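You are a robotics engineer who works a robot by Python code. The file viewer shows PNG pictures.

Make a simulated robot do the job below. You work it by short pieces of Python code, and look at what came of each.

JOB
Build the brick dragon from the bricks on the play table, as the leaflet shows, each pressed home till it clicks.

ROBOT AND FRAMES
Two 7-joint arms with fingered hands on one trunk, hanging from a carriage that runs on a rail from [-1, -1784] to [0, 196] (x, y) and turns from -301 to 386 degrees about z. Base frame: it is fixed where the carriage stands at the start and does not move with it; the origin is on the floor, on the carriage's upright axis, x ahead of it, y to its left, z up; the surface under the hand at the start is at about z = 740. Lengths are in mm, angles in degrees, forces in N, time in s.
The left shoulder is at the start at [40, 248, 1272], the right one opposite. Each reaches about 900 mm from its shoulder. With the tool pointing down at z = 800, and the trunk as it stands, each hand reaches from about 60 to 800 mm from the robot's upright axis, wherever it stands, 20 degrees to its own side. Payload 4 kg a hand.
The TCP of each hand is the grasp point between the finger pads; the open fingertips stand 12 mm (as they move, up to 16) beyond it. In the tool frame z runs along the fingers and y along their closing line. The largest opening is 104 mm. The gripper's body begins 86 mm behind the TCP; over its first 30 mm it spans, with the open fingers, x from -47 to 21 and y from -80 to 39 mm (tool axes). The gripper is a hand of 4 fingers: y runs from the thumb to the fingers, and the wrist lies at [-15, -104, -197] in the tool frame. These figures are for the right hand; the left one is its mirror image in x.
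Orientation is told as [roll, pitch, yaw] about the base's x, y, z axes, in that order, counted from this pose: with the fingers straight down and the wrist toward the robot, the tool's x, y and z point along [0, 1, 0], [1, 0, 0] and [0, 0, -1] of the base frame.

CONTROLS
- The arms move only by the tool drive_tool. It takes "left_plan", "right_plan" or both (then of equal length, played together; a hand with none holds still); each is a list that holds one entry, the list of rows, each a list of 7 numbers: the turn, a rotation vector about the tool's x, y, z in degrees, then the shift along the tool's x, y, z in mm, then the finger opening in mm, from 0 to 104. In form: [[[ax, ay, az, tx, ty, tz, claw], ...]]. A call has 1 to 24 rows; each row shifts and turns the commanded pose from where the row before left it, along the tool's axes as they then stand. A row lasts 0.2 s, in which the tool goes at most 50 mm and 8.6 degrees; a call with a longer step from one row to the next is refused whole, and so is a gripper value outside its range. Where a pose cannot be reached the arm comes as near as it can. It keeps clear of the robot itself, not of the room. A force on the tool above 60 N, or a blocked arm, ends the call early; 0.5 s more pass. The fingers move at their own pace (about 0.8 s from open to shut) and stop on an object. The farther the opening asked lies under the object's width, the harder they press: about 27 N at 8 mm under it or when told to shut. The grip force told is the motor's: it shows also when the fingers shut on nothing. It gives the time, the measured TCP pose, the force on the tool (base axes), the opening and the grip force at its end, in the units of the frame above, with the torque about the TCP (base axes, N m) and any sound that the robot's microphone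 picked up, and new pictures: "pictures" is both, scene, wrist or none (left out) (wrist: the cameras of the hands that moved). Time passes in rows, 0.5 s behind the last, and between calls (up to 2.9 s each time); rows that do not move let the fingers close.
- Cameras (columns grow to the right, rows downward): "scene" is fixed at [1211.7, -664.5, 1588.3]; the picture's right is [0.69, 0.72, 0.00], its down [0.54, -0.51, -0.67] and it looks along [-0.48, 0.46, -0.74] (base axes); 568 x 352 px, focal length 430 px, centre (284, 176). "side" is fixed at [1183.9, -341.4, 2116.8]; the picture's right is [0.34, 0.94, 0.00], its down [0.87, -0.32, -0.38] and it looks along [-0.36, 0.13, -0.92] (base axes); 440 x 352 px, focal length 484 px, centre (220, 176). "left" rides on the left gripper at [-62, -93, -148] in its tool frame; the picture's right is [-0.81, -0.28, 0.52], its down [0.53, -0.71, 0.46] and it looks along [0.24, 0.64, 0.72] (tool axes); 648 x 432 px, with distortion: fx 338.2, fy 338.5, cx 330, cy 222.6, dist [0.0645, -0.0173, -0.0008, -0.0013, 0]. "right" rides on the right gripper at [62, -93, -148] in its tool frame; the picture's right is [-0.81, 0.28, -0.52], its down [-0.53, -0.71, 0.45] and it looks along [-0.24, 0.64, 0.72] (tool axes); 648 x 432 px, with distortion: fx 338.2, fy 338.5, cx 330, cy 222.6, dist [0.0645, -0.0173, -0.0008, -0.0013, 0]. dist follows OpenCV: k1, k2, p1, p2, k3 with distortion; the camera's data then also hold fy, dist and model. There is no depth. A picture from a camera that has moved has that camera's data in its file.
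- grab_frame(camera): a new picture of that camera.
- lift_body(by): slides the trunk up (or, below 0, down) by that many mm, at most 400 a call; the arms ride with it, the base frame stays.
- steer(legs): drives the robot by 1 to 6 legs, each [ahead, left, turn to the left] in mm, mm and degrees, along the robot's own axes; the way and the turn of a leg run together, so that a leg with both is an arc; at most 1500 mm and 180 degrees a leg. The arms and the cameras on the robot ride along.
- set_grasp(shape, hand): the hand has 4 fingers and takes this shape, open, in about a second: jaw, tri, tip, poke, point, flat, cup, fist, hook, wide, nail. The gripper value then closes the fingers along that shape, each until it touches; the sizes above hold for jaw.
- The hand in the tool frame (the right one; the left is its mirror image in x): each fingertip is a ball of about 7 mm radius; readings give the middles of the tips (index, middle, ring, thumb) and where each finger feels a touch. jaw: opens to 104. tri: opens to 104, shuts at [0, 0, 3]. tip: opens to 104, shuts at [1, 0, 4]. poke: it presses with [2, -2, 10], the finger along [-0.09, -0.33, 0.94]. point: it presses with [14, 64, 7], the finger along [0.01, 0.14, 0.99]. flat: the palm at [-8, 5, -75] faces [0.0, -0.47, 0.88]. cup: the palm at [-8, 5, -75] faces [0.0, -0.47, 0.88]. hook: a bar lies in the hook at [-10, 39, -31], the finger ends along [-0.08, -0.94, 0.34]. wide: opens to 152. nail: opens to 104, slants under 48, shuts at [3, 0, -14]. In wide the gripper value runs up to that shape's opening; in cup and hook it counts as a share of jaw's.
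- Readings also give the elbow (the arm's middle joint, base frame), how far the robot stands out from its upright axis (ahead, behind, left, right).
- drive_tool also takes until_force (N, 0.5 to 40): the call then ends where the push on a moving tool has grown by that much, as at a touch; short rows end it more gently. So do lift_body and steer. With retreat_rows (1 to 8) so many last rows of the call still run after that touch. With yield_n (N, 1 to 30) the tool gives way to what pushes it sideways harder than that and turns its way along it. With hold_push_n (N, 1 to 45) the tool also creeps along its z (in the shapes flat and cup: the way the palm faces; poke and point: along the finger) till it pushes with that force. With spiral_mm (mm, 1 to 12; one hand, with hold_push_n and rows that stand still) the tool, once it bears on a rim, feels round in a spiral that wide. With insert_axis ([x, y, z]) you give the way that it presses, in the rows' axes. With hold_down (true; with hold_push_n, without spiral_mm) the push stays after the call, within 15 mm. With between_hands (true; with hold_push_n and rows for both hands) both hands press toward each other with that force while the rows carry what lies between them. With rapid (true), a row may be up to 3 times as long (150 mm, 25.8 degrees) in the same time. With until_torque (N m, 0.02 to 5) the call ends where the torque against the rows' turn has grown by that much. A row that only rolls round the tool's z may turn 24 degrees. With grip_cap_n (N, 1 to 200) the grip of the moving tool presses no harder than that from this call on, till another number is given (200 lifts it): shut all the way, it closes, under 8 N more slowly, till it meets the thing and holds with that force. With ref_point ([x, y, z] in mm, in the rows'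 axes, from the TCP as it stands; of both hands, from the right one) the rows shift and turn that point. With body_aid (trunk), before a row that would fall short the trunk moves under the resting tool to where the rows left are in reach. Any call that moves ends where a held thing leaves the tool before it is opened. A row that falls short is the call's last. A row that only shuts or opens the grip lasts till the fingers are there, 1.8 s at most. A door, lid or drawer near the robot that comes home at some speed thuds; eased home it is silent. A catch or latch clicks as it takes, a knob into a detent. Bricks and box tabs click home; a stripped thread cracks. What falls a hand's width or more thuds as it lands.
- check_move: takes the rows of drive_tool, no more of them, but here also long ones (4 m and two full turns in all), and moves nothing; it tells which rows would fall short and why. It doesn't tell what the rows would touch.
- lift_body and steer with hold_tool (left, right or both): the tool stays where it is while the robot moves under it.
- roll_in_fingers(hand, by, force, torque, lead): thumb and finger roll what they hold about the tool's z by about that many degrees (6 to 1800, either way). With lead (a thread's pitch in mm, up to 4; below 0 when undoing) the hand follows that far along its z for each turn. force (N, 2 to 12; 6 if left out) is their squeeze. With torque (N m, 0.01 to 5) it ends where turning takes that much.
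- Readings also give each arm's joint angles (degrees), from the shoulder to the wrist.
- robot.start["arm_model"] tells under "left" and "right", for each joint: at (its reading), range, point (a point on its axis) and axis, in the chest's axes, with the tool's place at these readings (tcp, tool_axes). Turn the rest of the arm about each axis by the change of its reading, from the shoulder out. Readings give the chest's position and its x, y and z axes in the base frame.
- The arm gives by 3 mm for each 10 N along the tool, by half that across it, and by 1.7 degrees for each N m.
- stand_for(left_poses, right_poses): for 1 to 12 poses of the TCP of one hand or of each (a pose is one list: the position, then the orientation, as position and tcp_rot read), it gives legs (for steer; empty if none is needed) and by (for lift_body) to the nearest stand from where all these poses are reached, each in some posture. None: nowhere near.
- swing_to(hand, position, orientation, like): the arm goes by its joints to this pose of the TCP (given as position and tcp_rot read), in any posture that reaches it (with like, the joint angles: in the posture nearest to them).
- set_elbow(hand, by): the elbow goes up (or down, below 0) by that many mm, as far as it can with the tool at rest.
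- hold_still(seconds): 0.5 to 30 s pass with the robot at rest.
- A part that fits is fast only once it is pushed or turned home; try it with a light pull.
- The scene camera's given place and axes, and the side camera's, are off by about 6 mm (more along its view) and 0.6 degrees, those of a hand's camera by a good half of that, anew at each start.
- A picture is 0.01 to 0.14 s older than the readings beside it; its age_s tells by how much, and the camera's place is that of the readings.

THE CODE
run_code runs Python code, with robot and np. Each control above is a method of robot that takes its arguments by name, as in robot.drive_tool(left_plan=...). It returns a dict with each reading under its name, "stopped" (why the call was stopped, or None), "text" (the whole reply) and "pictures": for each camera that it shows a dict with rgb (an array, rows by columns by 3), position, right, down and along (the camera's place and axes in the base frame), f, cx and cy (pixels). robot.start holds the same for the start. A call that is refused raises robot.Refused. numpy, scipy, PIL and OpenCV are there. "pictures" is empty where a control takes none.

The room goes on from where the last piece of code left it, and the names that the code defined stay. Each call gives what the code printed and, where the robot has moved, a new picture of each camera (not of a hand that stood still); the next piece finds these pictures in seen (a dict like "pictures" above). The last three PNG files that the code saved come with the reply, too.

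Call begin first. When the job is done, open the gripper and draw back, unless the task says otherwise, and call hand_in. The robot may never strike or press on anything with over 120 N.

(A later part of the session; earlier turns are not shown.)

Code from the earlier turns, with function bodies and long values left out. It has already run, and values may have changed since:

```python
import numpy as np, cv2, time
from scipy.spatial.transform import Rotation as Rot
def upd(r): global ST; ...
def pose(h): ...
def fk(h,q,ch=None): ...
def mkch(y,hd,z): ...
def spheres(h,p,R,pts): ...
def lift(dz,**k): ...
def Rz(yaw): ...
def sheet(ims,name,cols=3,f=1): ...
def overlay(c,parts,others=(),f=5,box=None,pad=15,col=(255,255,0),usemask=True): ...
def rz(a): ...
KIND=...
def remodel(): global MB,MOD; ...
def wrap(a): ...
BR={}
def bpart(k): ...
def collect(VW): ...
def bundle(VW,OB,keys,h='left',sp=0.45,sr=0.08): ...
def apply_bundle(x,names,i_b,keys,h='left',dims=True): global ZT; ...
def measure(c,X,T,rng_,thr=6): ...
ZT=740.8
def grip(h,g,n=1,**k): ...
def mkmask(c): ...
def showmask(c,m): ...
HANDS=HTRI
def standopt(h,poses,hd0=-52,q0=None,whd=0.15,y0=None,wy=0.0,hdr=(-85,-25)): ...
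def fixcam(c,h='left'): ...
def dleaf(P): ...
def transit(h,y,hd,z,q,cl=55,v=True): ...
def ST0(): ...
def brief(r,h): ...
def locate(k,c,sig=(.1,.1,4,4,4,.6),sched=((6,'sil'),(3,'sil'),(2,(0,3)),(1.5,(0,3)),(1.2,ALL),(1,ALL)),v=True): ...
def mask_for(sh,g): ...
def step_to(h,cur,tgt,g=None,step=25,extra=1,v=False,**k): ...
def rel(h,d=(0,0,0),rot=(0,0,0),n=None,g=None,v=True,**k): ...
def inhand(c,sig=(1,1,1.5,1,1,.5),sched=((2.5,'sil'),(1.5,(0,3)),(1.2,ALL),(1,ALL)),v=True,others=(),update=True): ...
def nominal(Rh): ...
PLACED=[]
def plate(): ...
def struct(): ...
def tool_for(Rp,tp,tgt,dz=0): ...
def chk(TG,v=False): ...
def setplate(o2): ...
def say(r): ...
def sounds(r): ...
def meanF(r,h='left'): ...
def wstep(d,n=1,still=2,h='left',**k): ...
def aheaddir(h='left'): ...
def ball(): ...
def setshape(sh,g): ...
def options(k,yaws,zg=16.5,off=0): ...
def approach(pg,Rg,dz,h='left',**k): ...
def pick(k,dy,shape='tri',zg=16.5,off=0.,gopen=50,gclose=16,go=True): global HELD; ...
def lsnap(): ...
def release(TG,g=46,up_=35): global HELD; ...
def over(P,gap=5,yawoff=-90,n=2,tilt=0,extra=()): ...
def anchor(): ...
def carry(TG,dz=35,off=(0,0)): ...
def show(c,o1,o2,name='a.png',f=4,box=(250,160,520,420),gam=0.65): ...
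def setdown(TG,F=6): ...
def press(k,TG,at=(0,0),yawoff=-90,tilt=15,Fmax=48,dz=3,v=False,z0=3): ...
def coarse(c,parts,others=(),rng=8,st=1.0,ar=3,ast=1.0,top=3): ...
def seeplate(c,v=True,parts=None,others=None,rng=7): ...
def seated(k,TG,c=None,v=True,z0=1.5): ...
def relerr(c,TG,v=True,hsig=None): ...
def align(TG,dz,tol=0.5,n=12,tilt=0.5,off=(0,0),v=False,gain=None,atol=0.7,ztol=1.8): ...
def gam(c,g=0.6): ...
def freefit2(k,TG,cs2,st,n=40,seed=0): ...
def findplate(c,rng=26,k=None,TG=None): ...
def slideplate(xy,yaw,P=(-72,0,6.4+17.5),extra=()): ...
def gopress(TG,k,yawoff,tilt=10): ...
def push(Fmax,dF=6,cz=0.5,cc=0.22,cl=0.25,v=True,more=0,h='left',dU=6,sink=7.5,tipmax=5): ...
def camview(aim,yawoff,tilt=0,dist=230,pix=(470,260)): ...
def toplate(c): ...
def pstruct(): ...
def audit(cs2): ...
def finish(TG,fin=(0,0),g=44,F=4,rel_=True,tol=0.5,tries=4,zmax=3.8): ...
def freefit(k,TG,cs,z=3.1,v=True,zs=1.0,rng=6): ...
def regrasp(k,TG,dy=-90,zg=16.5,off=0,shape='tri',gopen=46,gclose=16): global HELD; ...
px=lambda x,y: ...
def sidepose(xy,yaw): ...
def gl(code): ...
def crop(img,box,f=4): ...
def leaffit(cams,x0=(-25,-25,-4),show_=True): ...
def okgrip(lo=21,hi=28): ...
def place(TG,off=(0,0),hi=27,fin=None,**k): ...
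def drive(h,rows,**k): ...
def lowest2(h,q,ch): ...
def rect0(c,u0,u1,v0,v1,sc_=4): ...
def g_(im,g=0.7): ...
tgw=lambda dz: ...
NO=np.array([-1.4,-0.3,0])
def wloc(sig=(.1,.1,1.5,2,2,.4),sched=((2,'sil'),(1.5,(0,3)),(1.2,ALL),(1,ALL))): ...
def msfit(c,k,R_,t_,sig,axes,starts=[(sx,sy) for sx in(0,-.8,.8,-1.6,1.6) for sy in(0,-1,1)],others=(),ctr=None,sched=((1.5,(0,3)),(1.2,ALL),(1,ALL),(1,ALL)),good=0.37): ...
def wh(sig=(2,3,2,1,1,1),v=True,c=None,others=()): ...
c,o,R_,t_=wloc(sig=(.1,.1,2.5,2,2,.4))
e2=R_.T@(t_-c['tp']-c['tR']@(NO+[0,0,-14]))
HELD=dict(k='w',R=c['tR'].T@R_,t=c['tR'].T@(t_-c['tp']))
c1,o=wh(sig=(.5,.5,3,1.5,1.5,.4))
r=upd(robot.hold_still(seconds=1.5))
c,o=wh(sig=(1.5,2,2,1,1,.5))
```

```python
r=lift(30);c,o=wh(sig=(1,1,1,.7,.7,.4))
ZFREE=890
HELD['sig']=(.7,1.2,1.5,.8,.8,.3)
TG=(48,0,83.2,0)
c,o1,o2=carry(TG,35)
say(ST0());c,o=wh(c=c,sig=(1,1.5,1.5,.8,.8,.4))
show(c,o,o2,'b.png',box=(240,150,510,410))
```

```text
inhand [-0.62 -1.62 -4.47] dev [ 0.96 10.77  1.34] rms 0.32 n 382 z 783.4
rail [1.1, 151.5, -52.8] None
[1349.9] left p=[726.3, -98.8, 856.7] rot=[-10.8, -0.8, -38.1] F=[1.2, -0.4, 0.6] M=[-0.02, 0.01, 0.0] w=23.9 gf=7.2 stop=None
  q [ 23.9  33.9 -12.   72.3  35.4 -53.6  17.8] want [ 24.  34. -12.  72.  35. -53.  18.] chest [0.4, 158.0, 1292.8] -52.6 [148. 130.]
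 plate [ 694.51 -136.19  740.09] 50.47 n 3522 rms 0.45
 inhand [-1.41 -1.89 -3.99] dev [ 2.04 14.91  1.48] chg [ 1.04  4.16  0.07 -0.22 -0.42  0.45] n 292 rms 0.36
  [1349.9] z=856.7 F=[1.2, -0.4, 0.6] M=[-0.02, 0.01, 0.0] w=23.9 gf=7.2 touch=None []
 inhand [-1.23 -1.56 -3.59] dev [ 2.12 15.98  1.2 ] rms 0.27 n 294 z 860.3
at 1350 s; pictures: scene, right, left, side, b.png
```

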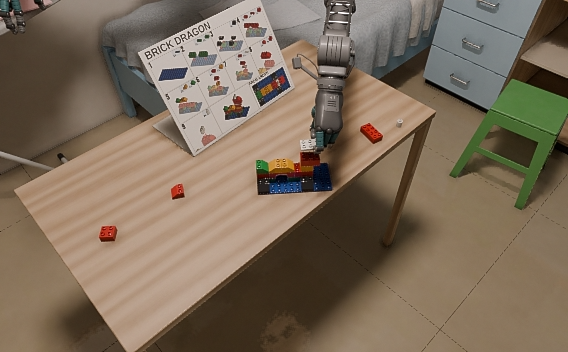

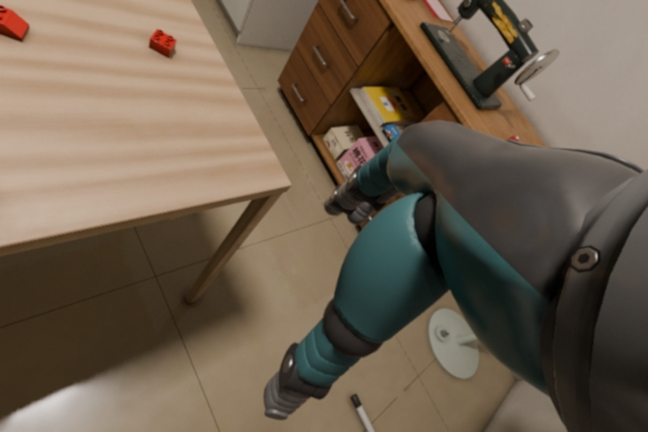

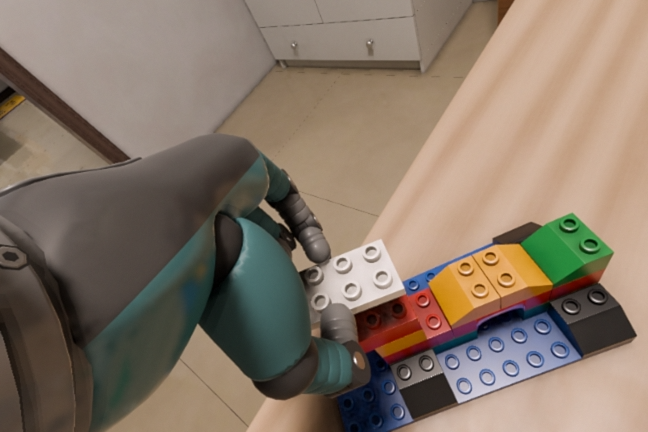

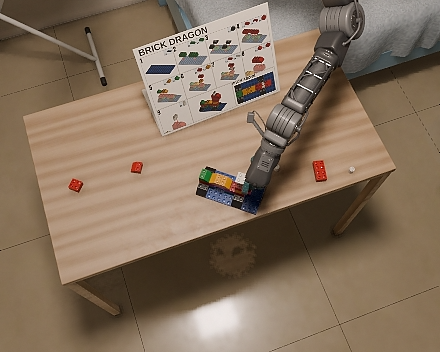

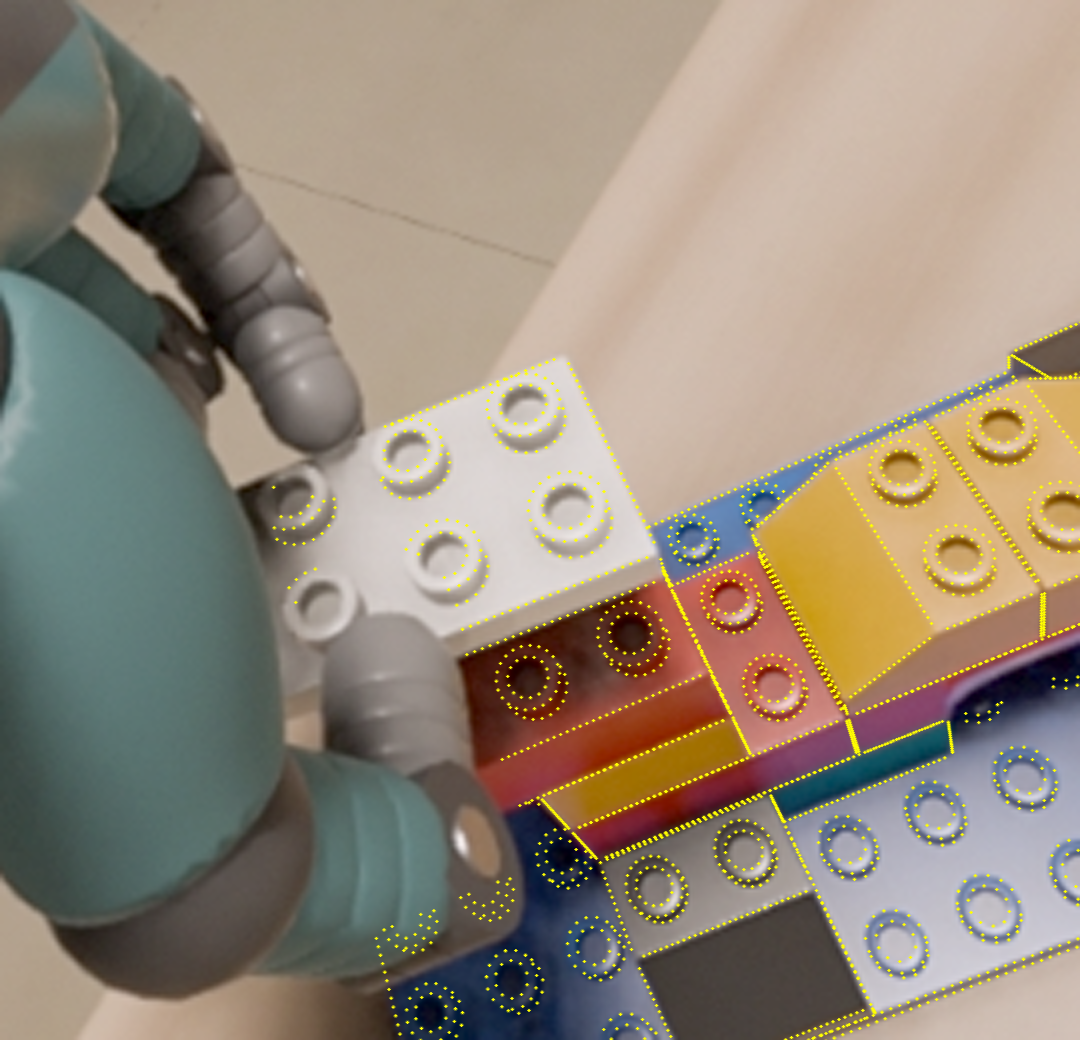

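```python
setplate(o2)
_relerr0=relerr
def relerr(c,TG,v=True,hsig=None):
    if HELD['k']!='w':return _relerr0(c,TG,v,hsig)
    o2=seeplate(c,v=v,rng=5);_,Rp,tp=o2['parts'][0]
    _,o1=wh(c=c,sig=(1,2,1.5,.8,.8,.4),v=True)
    Rb=c['tR']@HELD['R'];tb=c['tp']+c['tR']@HELD['t']
    e=Rp.T@(tb-tp)-np.array(TG[:3]);a=Rot.from_matrix(Rp.T@Rb@rz(TG[3]).T).as_rotvec(degrees=True)
    return e,a,Rp,tp,o1,o2
_,Rp,tp=o2['parts'][0]
pt,Rt=tool_for(Rp,tp,TG,dz=11)
r=step_to('left',(c['tp'],c['tR']),(pt,Rt),step=25,extra=0,grip_cap_n=5);say(r)
c,e,a,o1,o2=align(TG,7.5,tol=0.6,n=4,tilt=0.8,atol=0.9)
say(ST0());show(c,o1,o2,'b.png',box=(240,150,510,410))
```

```text
[1350.7] z=830.4 F=[0.1, 0.2, 0.7] M=[0.02, -0.01, 0.0] w=24.4 gf=5.1 touch=[[2.4, 15.4, -6.7], None, None, [1.5, -17.4, -7.6]] []
 inhand [-0.85 -1.2  -3.26] dev [ 1.84 16.79 -1.37] rms 0.27 n 367 z 833.3
  err [ 0.39 -0.23  9.52] ang [ 0.06 -0.99  2.57] rms 0.27 0.43
 inhand [-0.79 -1.05 -3.01] dev [ 1.71 16.89 -1.47] rms 0.26 n 369 z 830.5
  err [-0.78 -1.6   6.76] ang [-0.   -0.2   0.61] rms 0.26 0.42
 inhand [-0.06 -1.11 -2.91] dev [ 1.61 17.32  0.82] rms 0.26 n 368 z 830.4
  err [-0.14 -0.47  6.39] ang [-0.5  -0.64 -2.14] rms 0.26 0.42
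 inhand [-0.02 -1.05 -2.82] dev [ 1.57 17.14  1.06] rms 0.26 n 371 z 830.9
  err [-0.26 -0.38  7.23] ang [-0.57 -0.53 -0.58] rms 0.26 0.42
  [1354.0] z=828.5 F=[-0.6, -0.2, -0.4] M=[0.02, -0.03, 0.02] w=24.8 gf=5.2 touch=None []
at 1354 s; pictures: scene, left, side, b.png
```

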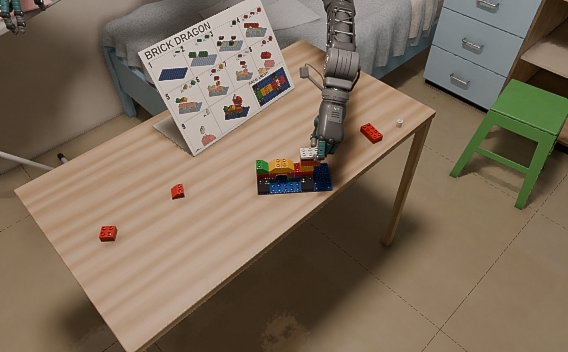

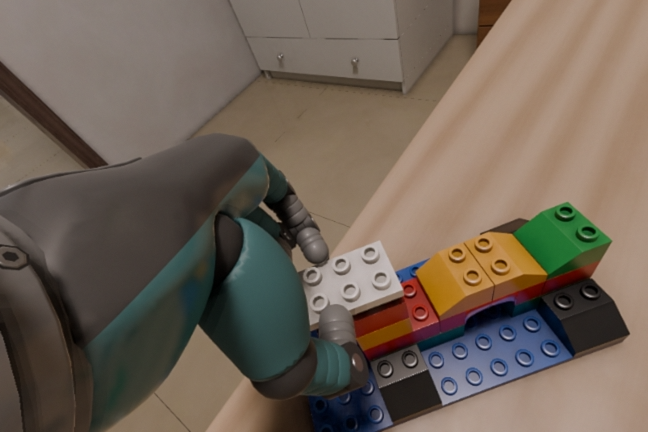

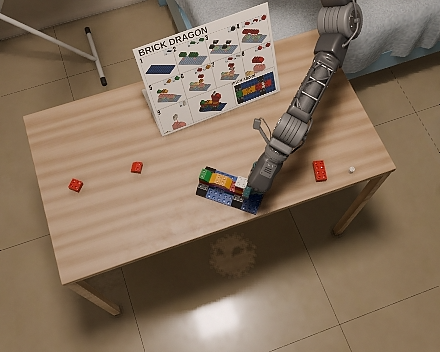

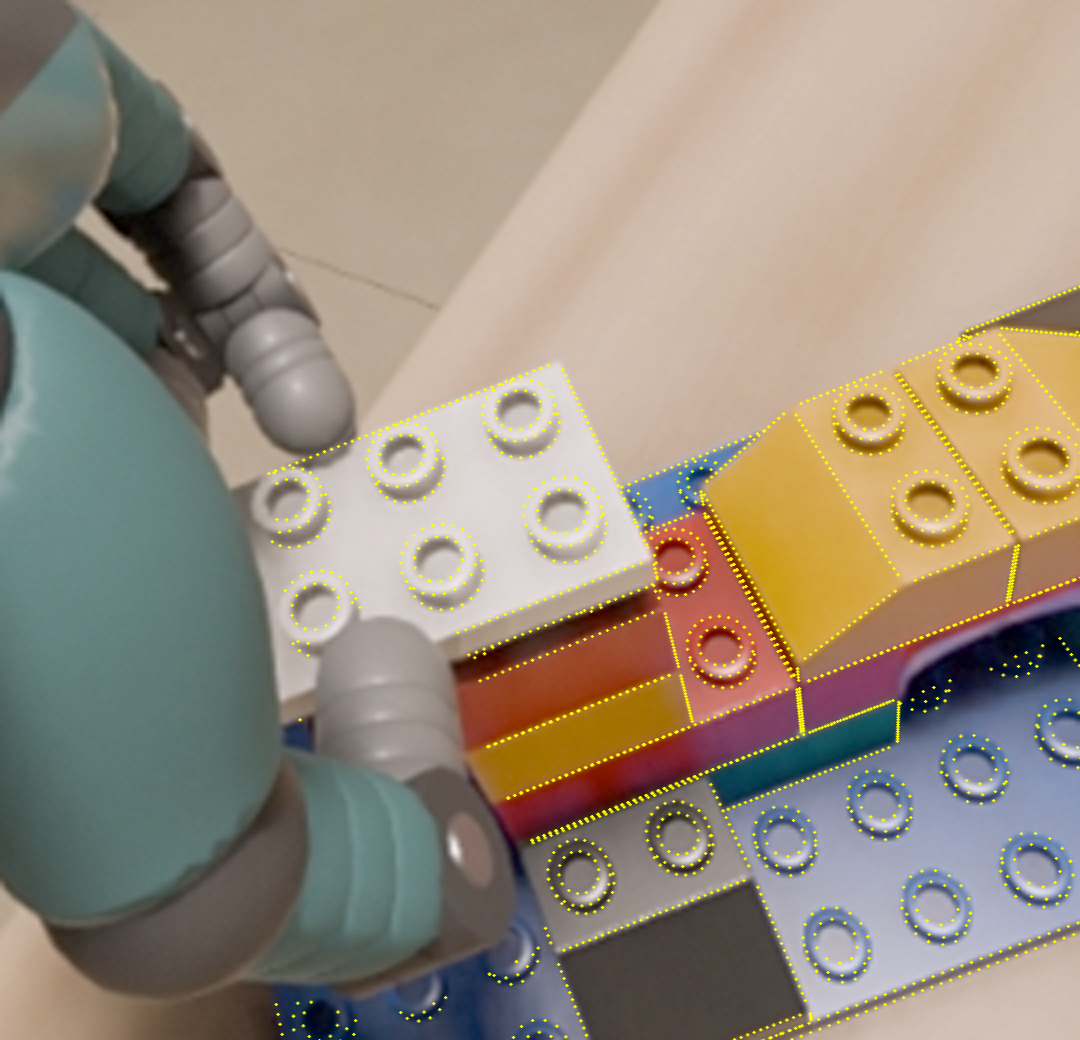

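```python
e,a=setdown(TG,2.5)
c=lsnap();e,a,Rp,tp,o1,o2=relerr(c,TG,v=False);print(e,a);show(c,o1,o2,'b.png',box=(240,150,510,410))
```

```text
down: True []
 inhand [-0.29 -0.79 -3.07] dev [ 0.97 14.17  1.22] rms 0.27 n 367 z 825.8
  now [-0.07 -0.46  2.06] ang [-1.14  2.52 -0.19] inhand [-0.29 -0.79 -3.07] plate [ 694.82 -136.02  740.7 ] 49.91 F [-0.1, -0.4, 0.5] rms 0.27 0.41
 inhand [-0.34 -0.85 -3.18] dev [ 0.95 14.    1.3 ] rms 0.27 n 369 z 825.9
[-0.09 -0.39  2.18] [-1.18  2.68 -0.27]
at 1355 s; pictures: scene, right, left, side, b.png
```

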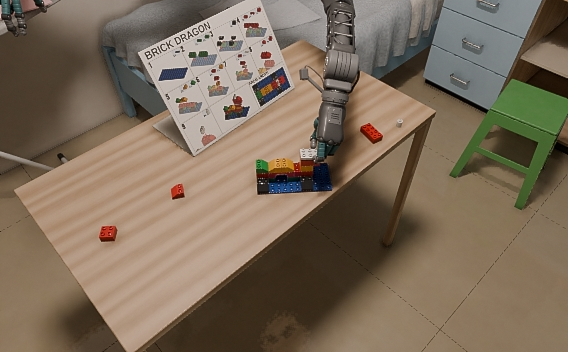

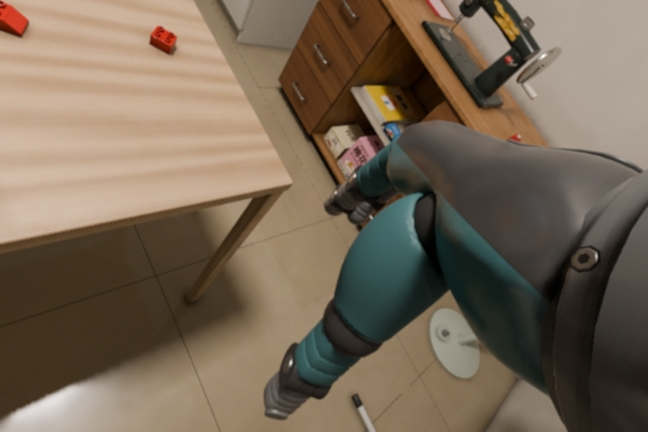

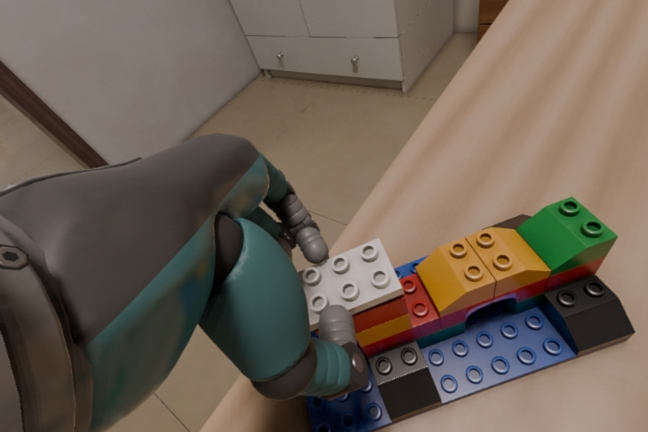

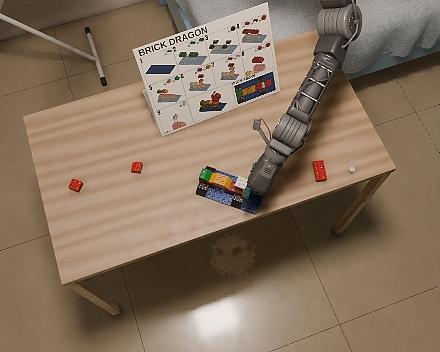

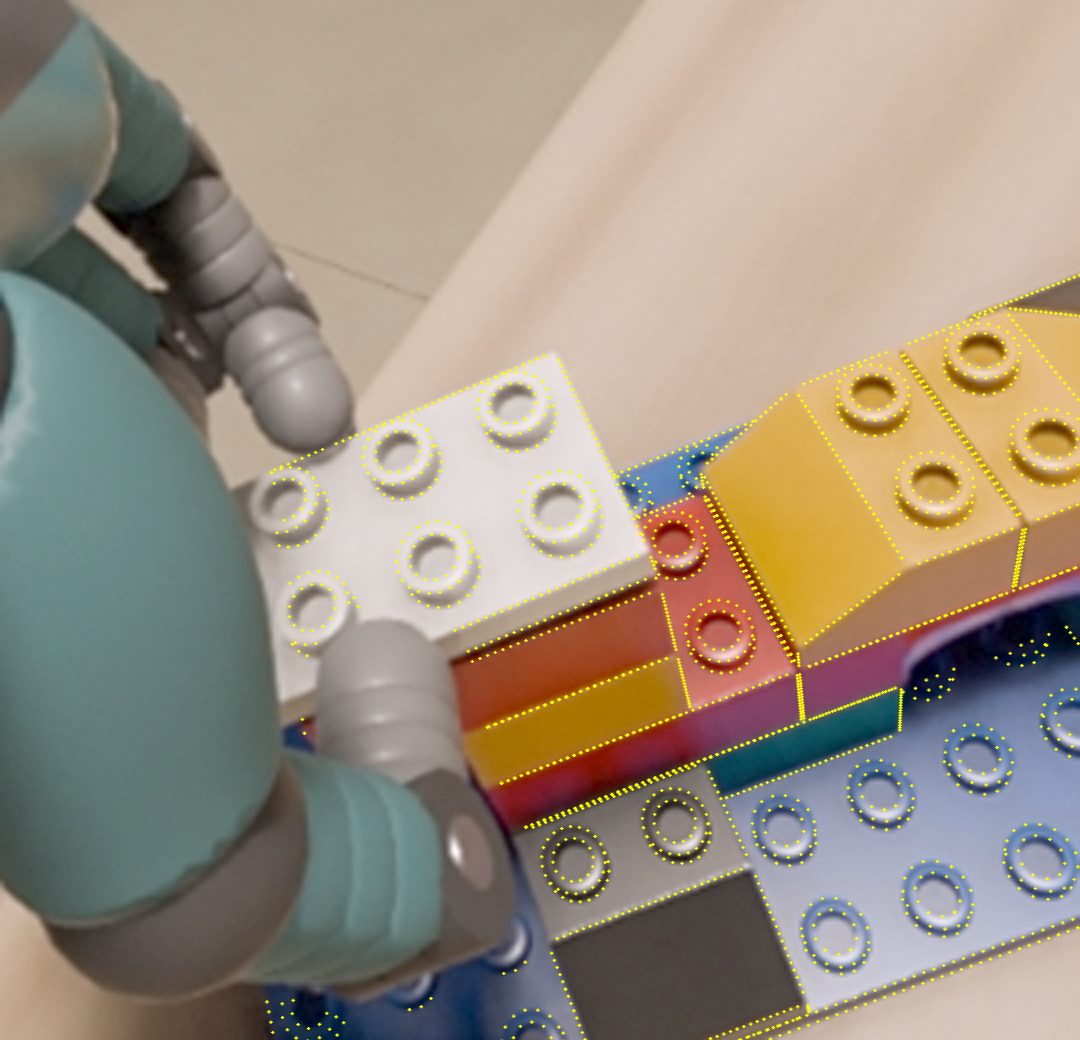

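```python
c,e,a,o1,o2=release(TG,g=40,up_=38)
r=grip('left',40,1,grip_cap_n=200)
show(c,o1,o2,'b.png',box=(240,150,510,410))
```

```text
open 40.9 []
  seated w [ 0.02 -0.    2.74] ang [-0.81  2.03  0.02] n 340 rms 0.25 0.43 plate [ 693.44 -136.35  741.56] 49.86
at 1358 s; pictures: scene, right, left, side, b.png
```

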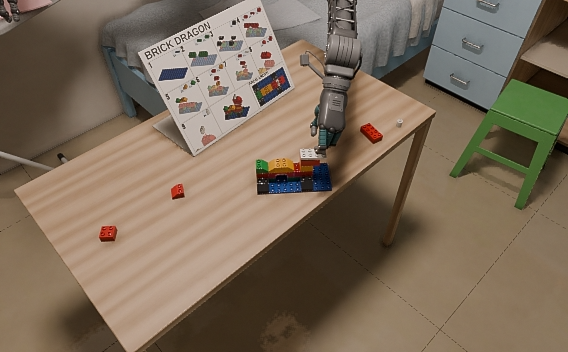

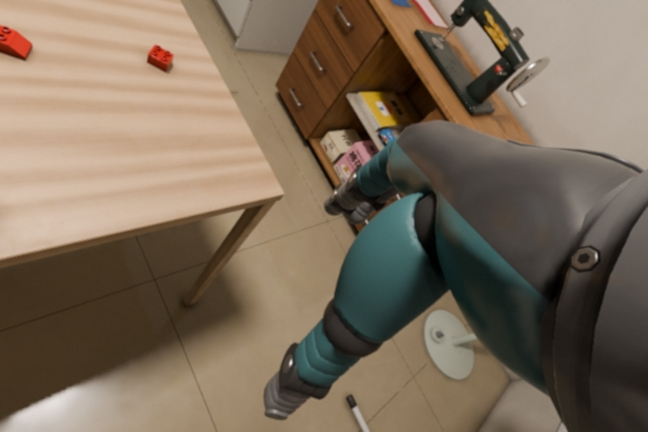

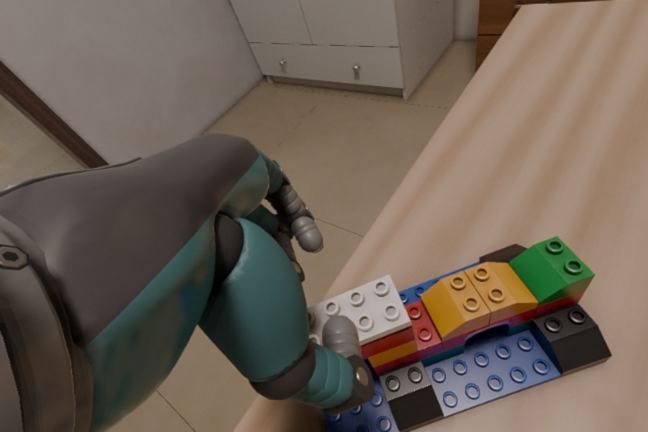

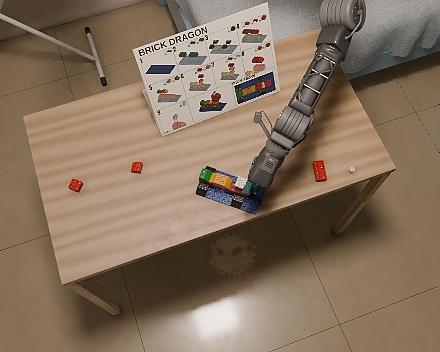

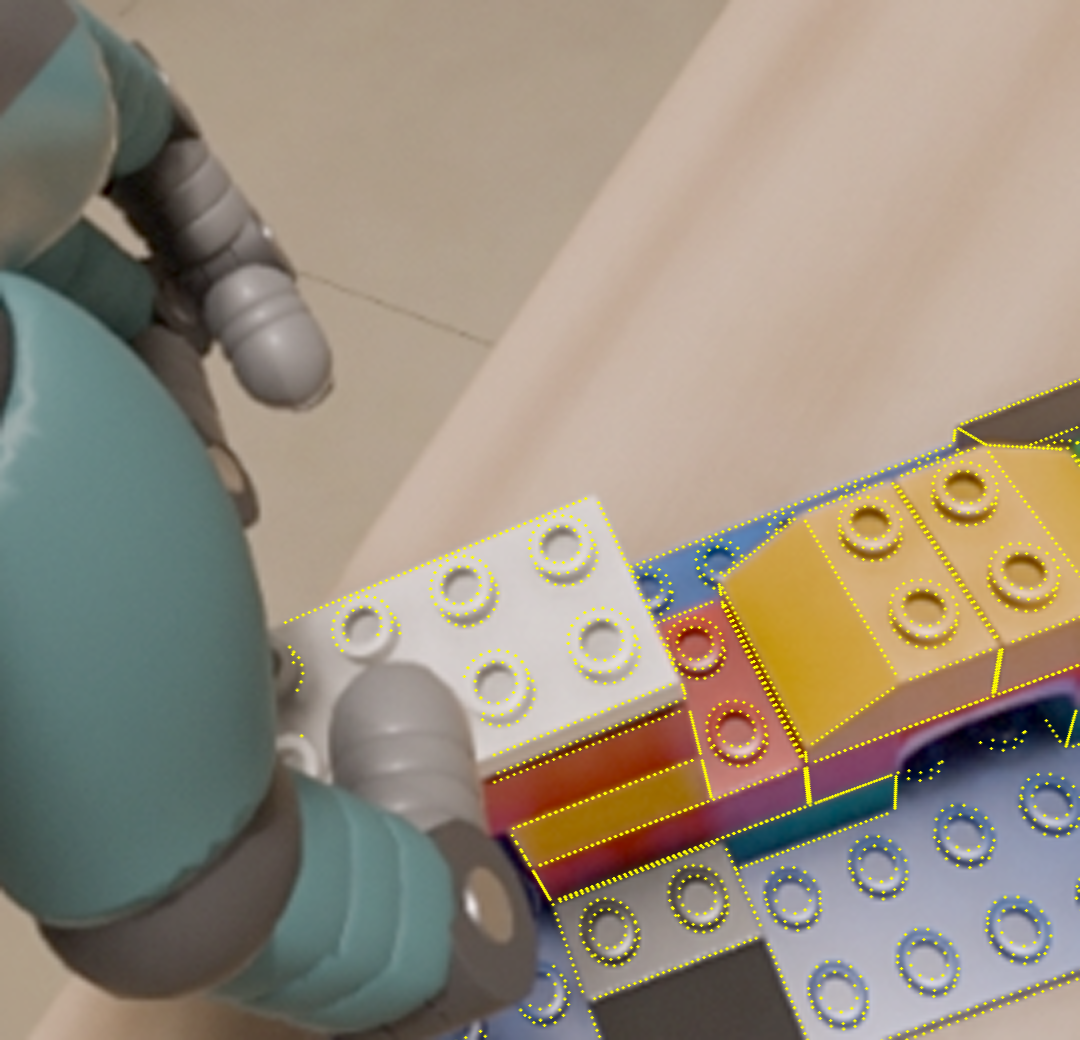

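```python
lift(15)
ck,c,e,a,o1,o2=press('w',TG,at=(-9,0),v=True);print(ck);show(c,o1,o2,'b.png')
```

```text
ball [ 0.2   0.26 11.6 ] rms 0.44 clear [134. 120.]
   F [-0.89 -0.53  1.68] moved [0.9 0.1 0. ] tip [-1.8, -0.2, 2.3] [] 
   F [0.03 0.76 6.9 ] moved [-0.5  0.2 -2. ] tip [-1.8, -0.2, 2.3] [] 
   F [-1.03  0.09  7.15] moved [ 0.5  0.4 -2.9] tip [-2.1, 0.4, 2.9] [] 
   F [-1.88  0.33 11.58] moved [ 0.6  0.4 -3.3] tip [-2.1, 0.4, 2.9] [] 
   F [-0.24  0.24 14.5 ] moved [ 0.2  0.6 -3.3] tip [-2.2, 1.4, 4.2] [] 
   F [ 0.47 -0.62 18.04] moved [ 0.5  0.4 -3.2] tip [-2.1, 1.3, 2.4] [] 
   F [ 0.22 -0.65 22.21] moved [-1.5  3.1 -3.2] tip [-2.0, 1.5, 4.0] [] 
   F [ 2.55 -0.33 24.5 ] moved [-0.2  1.  -5. ] tip [-1.6, 0.3, 2.5] ['heard: click'] 
   F [ 2.96 -0.94 21.47] moved [-0.5  1.  -4.7] tip [-1.6, 0.3, 2.5] [] 
   F [ 1.03 -0.13 18.8 ] moved [-0.3  1.4 -2.8] tip [-1.6, 0.3, 2.5] [] 
   F [ 1.17 -0.56 13.99] moved [ 0.   1.5 -3.6] tip [-2.0, 0.5, 2.9] [] 
   F [ 0.65 -0.26 10.13] moved [ 1.3  0.8 -3.2] tip [-2.2, 0.3, 2.9] [] 
   F [ 0.97 -1.35  5.02] moved [ 1.1  1.  -3.1] tip [-2.2, 0.3, 2.9] [] 
   F [ 0.37 -0.59  2.43] moved [ 0.2  1.1 -4. ] tip [-3.6, -1.4, 1.6] [] 
   F [-0.5   0.11  1.23] moved [ 0.8  1.2 -3.5] tip [-1.9, -0.2, 2.6] [] 
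  push: peak [ 2.55 -0.33 24.5 ] moved [-0.2  1.  -5. ] end [ 0.8  1.2 -3.5] heard ['heard: click'] 
  seated w [ 0.03  0.   -0.  ] ang [-0.01 -0.17 -0.23] n 451 rms 0.28 0.41 plate [ 697.69 -137.54  740.47] 48.31
True
at 1381 s; pictures: scene, right, left, side, b.png
```

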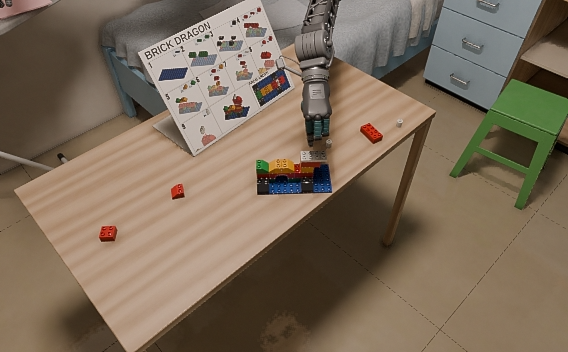

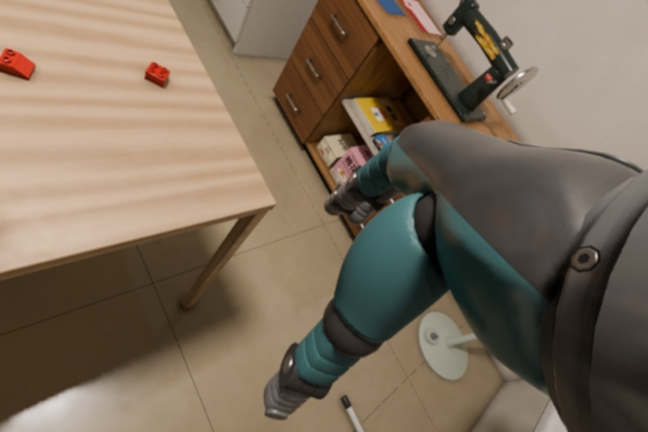

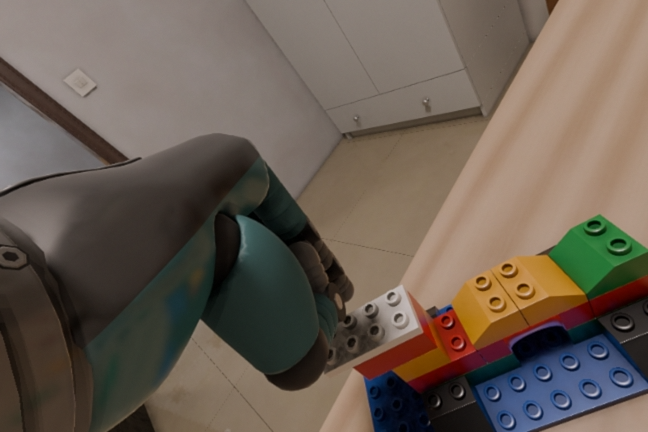

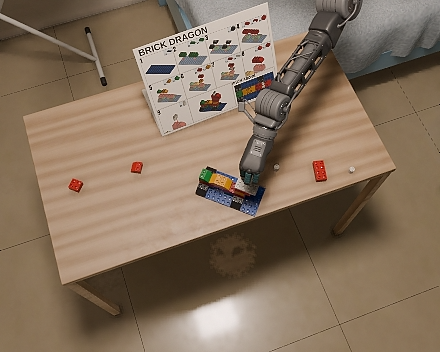

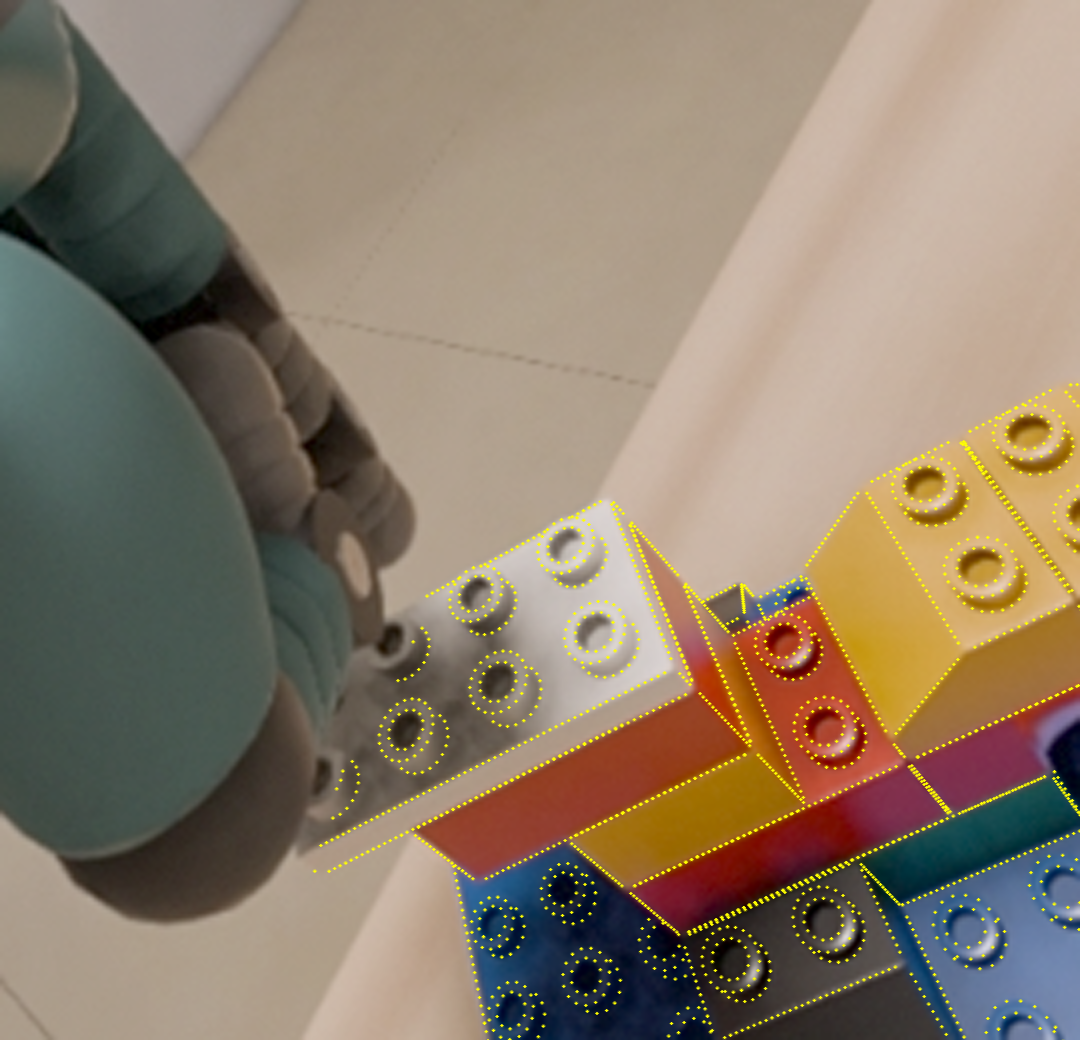

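```python
ZFREE=900
options('r24',(-90,90));options('r22a',(-90,0));options('rs',(-90,90),13,-0.3)
```

```text
r24 -90 -104 stand 185 -57 1290 [  8.  41.  14.  51.  76. -74. -91.] 15.7 [191.  32.]
r24 90 76 stand -52 -49 1336 [  2.  43.  -4.  62.  12. -84. 117.] 5.3 [108.  32.]
r22a -90 -41 stand -224 -57 1363 [ 20.  23. -40.  68.  -0. -48.  58.] 3.7 [60. 32.]
r22a 0 49 stand -752 -52 1515 [-17.  33. -22.  65.  -7. -59. 134.] 2.9 [235.  32.]
rs -90 152 stand -307 -62 1368 [  13.   48.  -39.   66.   78.  -89. -147.] 13.8 [77. 29.]
rs 90 -28 stand -219 -64 1486 [  6.  41. -56.  67. -16. -40. 110.] 9.2 [47. 29.]
at 1381 s; pictures: none, as the robot has not moved
```

```python
def ddrag(q,ch=None,h='left'):
    p_,R_,pts,_=fk(h,q,ch);S=spheres(h,p_,R_,pts);Rp,tp=plate();L=(S[:,:3]-tp)@Rp;best=np.full(len(S),999.)
    boxes=[(np.array([0,0,0.]),np.array([96,48,11.]))]
    for k_,Rk,tk in PLACED:
        hx=np.abs(Rk@[KIND[k_][1]*8,KIND[k_][2]*8,0]);boxes.append((np.array([tk[0],tk[1],0]),np.array([hx[0],hx[1],tk[2]+MOD[k_]['h']+5])))
    for ctr_,hf in boxes:best=np.minimum(best,np.linalg.norm(np.maximum(np.abs(L-ctr_)-hf,0),axis=1)-S[:,3])
    return best.min()
def pickcheck(k,dy,zg=16.5):
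    Rg=Rz(BR[k]['yaw']+dy);pg=BR[k]['t']+[0,0,zg]
    y,hd,z,qs,cc=standopt('left',[(pg,Rg),(pg+[0,0,45],Rg)],hd0=-52);d_=ddrag(qs[0],mkch(y,hd,z));print(k,dy,'dragon clearance',round(d_),'cost',round(cc,1),qs[0].round(),round(y),round(hd),round(z));return d_
print(HANDS)
assert pickcheck('r24',90)>30
pick('r24',90);okgrip(19,28);print(HELD['Rn'])
```

```text
[[   8.   34.    3.    9.]
 [  -8.   34.    3.    9.]
 [   0.  -34.    3.    9.]
 [ -12.   42.  -45.   30.]
 [   0.  -40.  -40.   20.]
 [ -12.  -10. -100.   48.]
 [ -12.  -55. -135.   45.]
 [  62.  -93. -148.   25.]]
r24 90 dragon clearance 105 cost 5.3 [  2.  43.  -4.  62.  12. -84. 117.] -52 -49 1336
rail [0.8, -46.7, -49.0] None
[1390.6] left p=[731.3, 143.1, 803.3] rot=[0.0, 0.0, 76.3] F=[0.4, -0.8, 0.0] M=[0.0, 0.01, -0.02] w=0.0 gf=0.1 stop=None
  q [ -2.5  45.6   1.3  71.7  13.5 -90.7 115.3] want [ -3.  47.  -1.  71.  15. -90. 116.] chest [0.9, -50.2, 1334.3] -49.0 [117.  78.]
r24 [730.5  142.57 740.83] -13.74 x [ 0.02 -0.    0.03  0.26 -0.86  0.1 ] n 403 rms 0.33 in tool [-0.21 -0.83 61.41]
   to go [ 1.3  -1.03  9.57] rms 0.32
   to go [-0.46 -0.12  7.97] rms 0.31
r24 [730.41 142.99 740.8 ] -13.72 x [ 0.01 -0.    0.04  0.26  0.37  0.06] n 327 rms 0.33 in tool [ 0.07 -0.38 18.24]
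  [1398.3] z=758.5 F=[0.6, 0.3, 0.9] M=[-0.02, 0.02, 0.02] w=21.3 gf=22.3 touch=[[-7.8, 14.6, 4.2], [7.4, 14.2, 3.7], None, [-0.2, -16.6, 3.3]] []
 inhand [-0.06 -0.83 18.13] dev [ 0.06  0.06 -0.09] chg [-0.12 -0.13 -0.07 -0.1  -0.47 -0.11] n 302 rms 0.33
  [1399.3] z=793.3 F=[0.5, 1.0, 0.0] M=[0.02, -0.01, 0.02] w=21.6 gf=19.5 touch=[[-8.5, 15.2, 3.9], [8.3, 14.6, 4.1], None, [-0.1, -17.2, 3.7]] []
 inhand [-0.18 -0.82 18.06] dev [0.13 0.28 0.02] chg [ 0.07  0.22  0.12 -0.18  0.02 -0.07] n 344 rms 0.33
[[-1.  0. -0.]
 [ 0.  1.  0.]
 [ 0.  0. -1.]]
at 1399 s; pictures: scene, right, left, side, a.png
```

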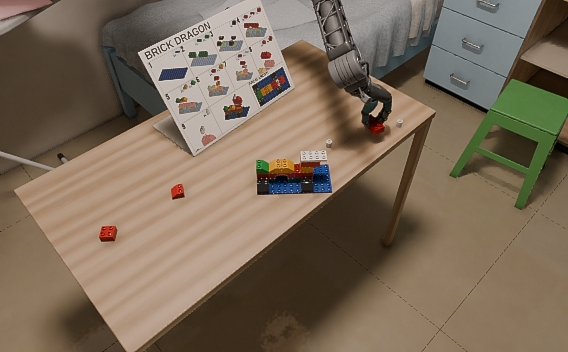

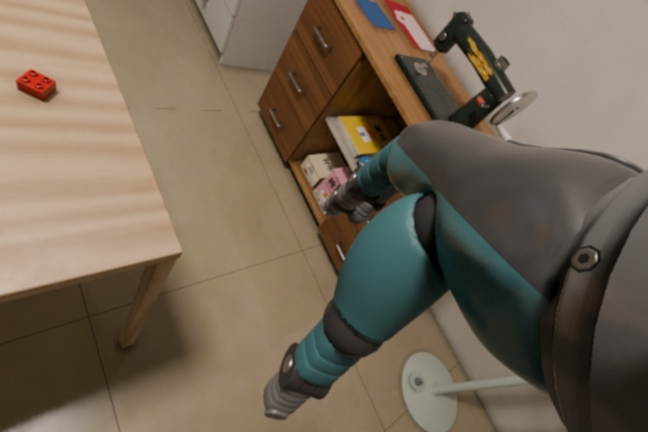

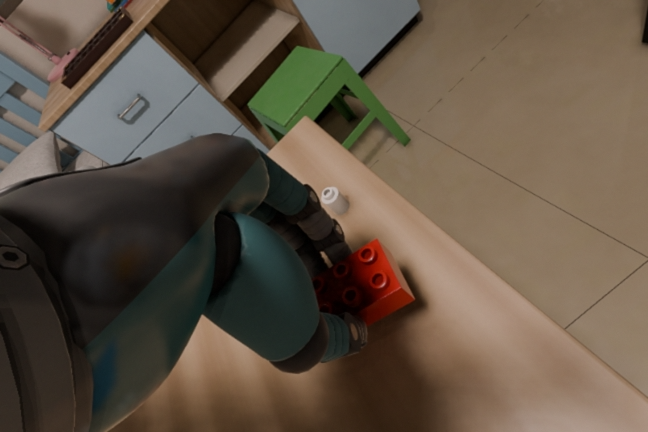

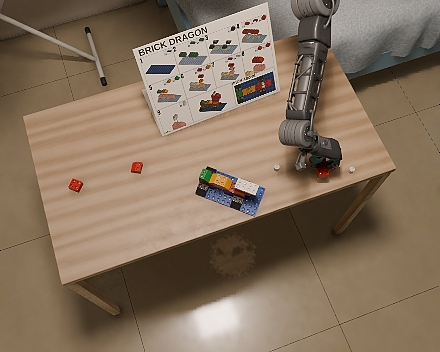

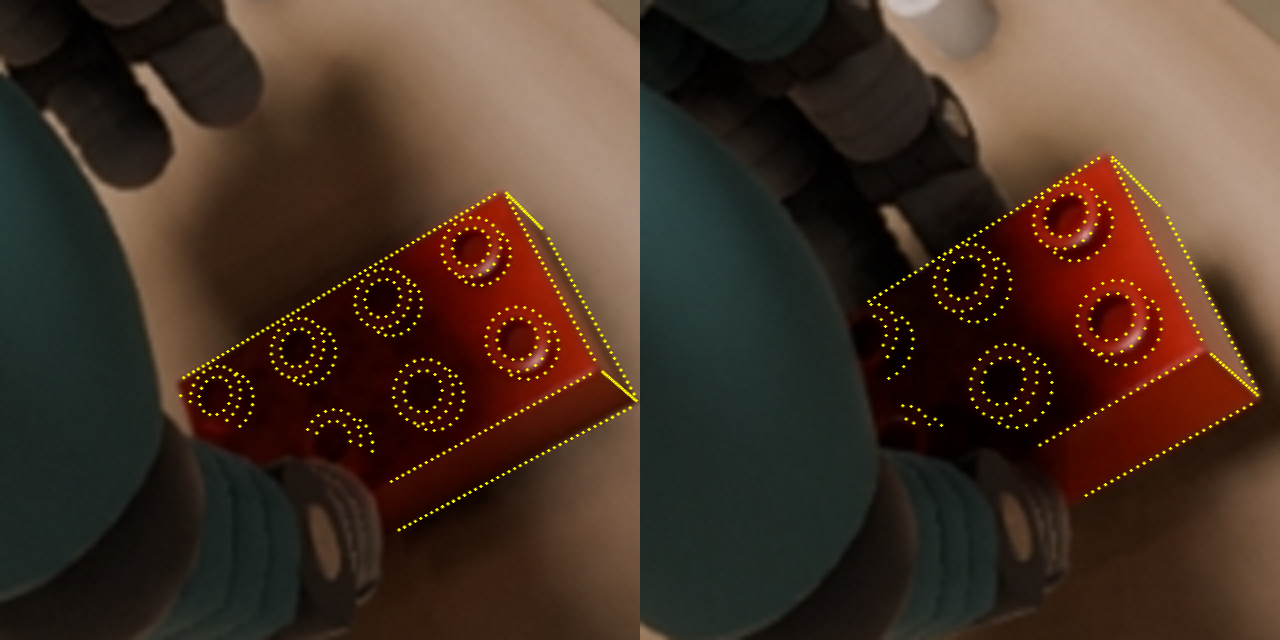

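```python
HELD['sig']=(.5,.5,2,1.2,1,.15)
TG=(48,0,89.6,180)
place(TG)
```

```text
rail [0.1, 180.3, -52.7] None
[1408.3] left p=[729.3, -101.9, 889.2] rot=[-0.5, -0.1, -41.7] F=[-0.7, 0.4, -0.6] M=[-0.04, -0.02, -0.01] w=22.2 gf=19.9 stop=None
  q [ 30.2  33.2 -16.8  73.3  27.1 -61.3  17.6] want [ 30.  34. -18.  74.  27. -61.  18.] chest [-0.3, 176.6, 1291.4] -52.7 [156. 164.]
 plate [ 697.3  -137.19  740.57] 48.31 n 3772 rms 0.42
 inhand [-0.19 -1.06 18.06] dev [0.23 0.16 0.33] chg [ 0.1  -0.11  0.31  0.02 -0.21 -0.  ] n 365 rms 0.34
  err [ 0.28  0.73 41.1 ] ang [ 0.03  0.32 -0.44] rms 0.34 0.43
  err [-1.2   1.1  25.67] ang [ 0.09  0.33 -0.44] rms 0.35 0.41
  err [-0.39 -0.1  25.64] ang [0.05 0.28 0.38] rms 0.35 0.43
  err [-0.22 -0.6   8.17] ang [0.07 0.27 0.39] rms 0.37 0.41
  err [-0.45 -0.56  8.04] ang [0.08 0.33 0.34] rms 0.37 0.41
  err [-0.72  0.47  8.03] ang [0.08 0.31 0.32] rms 0.37 0.41
  err [ 0.64 -0.65  9.05] ang [0.05 0.29 0.38] rms 0.37 0.42
  err [ 0.71 -0.48  5.73] ang [0.07 0.3  0.34] rms 0.37 0.41
  err [ 0.62 -0.42  5.59] ang [0.06 0.28 0.32] rms 0.35 0.41
  err [-0.71  0.57  5.55] ang [0.04 0.14 0.35] rms 0.35 0.4
  err [-0.22 -0.26  6.89] ang [0.06 0.32 0.39] rms 0.37 0.41
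  down: True []
  now [ 0.14 -0.45  2.46] ang [-0.03 -0.14 -0.18] inhand [-0.25 -1.22 18.05] plate [ 697.57 -137.13  740.91] 48.64 F [-0.2, 0.6, 0.7] rms 0.35 0.41
  open 44.3 []
  seated r24 [ 0.03 -0.    3.08] ang [-0.    0.08 -0.18] n 430 rms 0.36 0.42 plate [ 697.6  -137.19  741.04] 48.75
at 1420 s; pictures: scene, right, left, side, b.png
```

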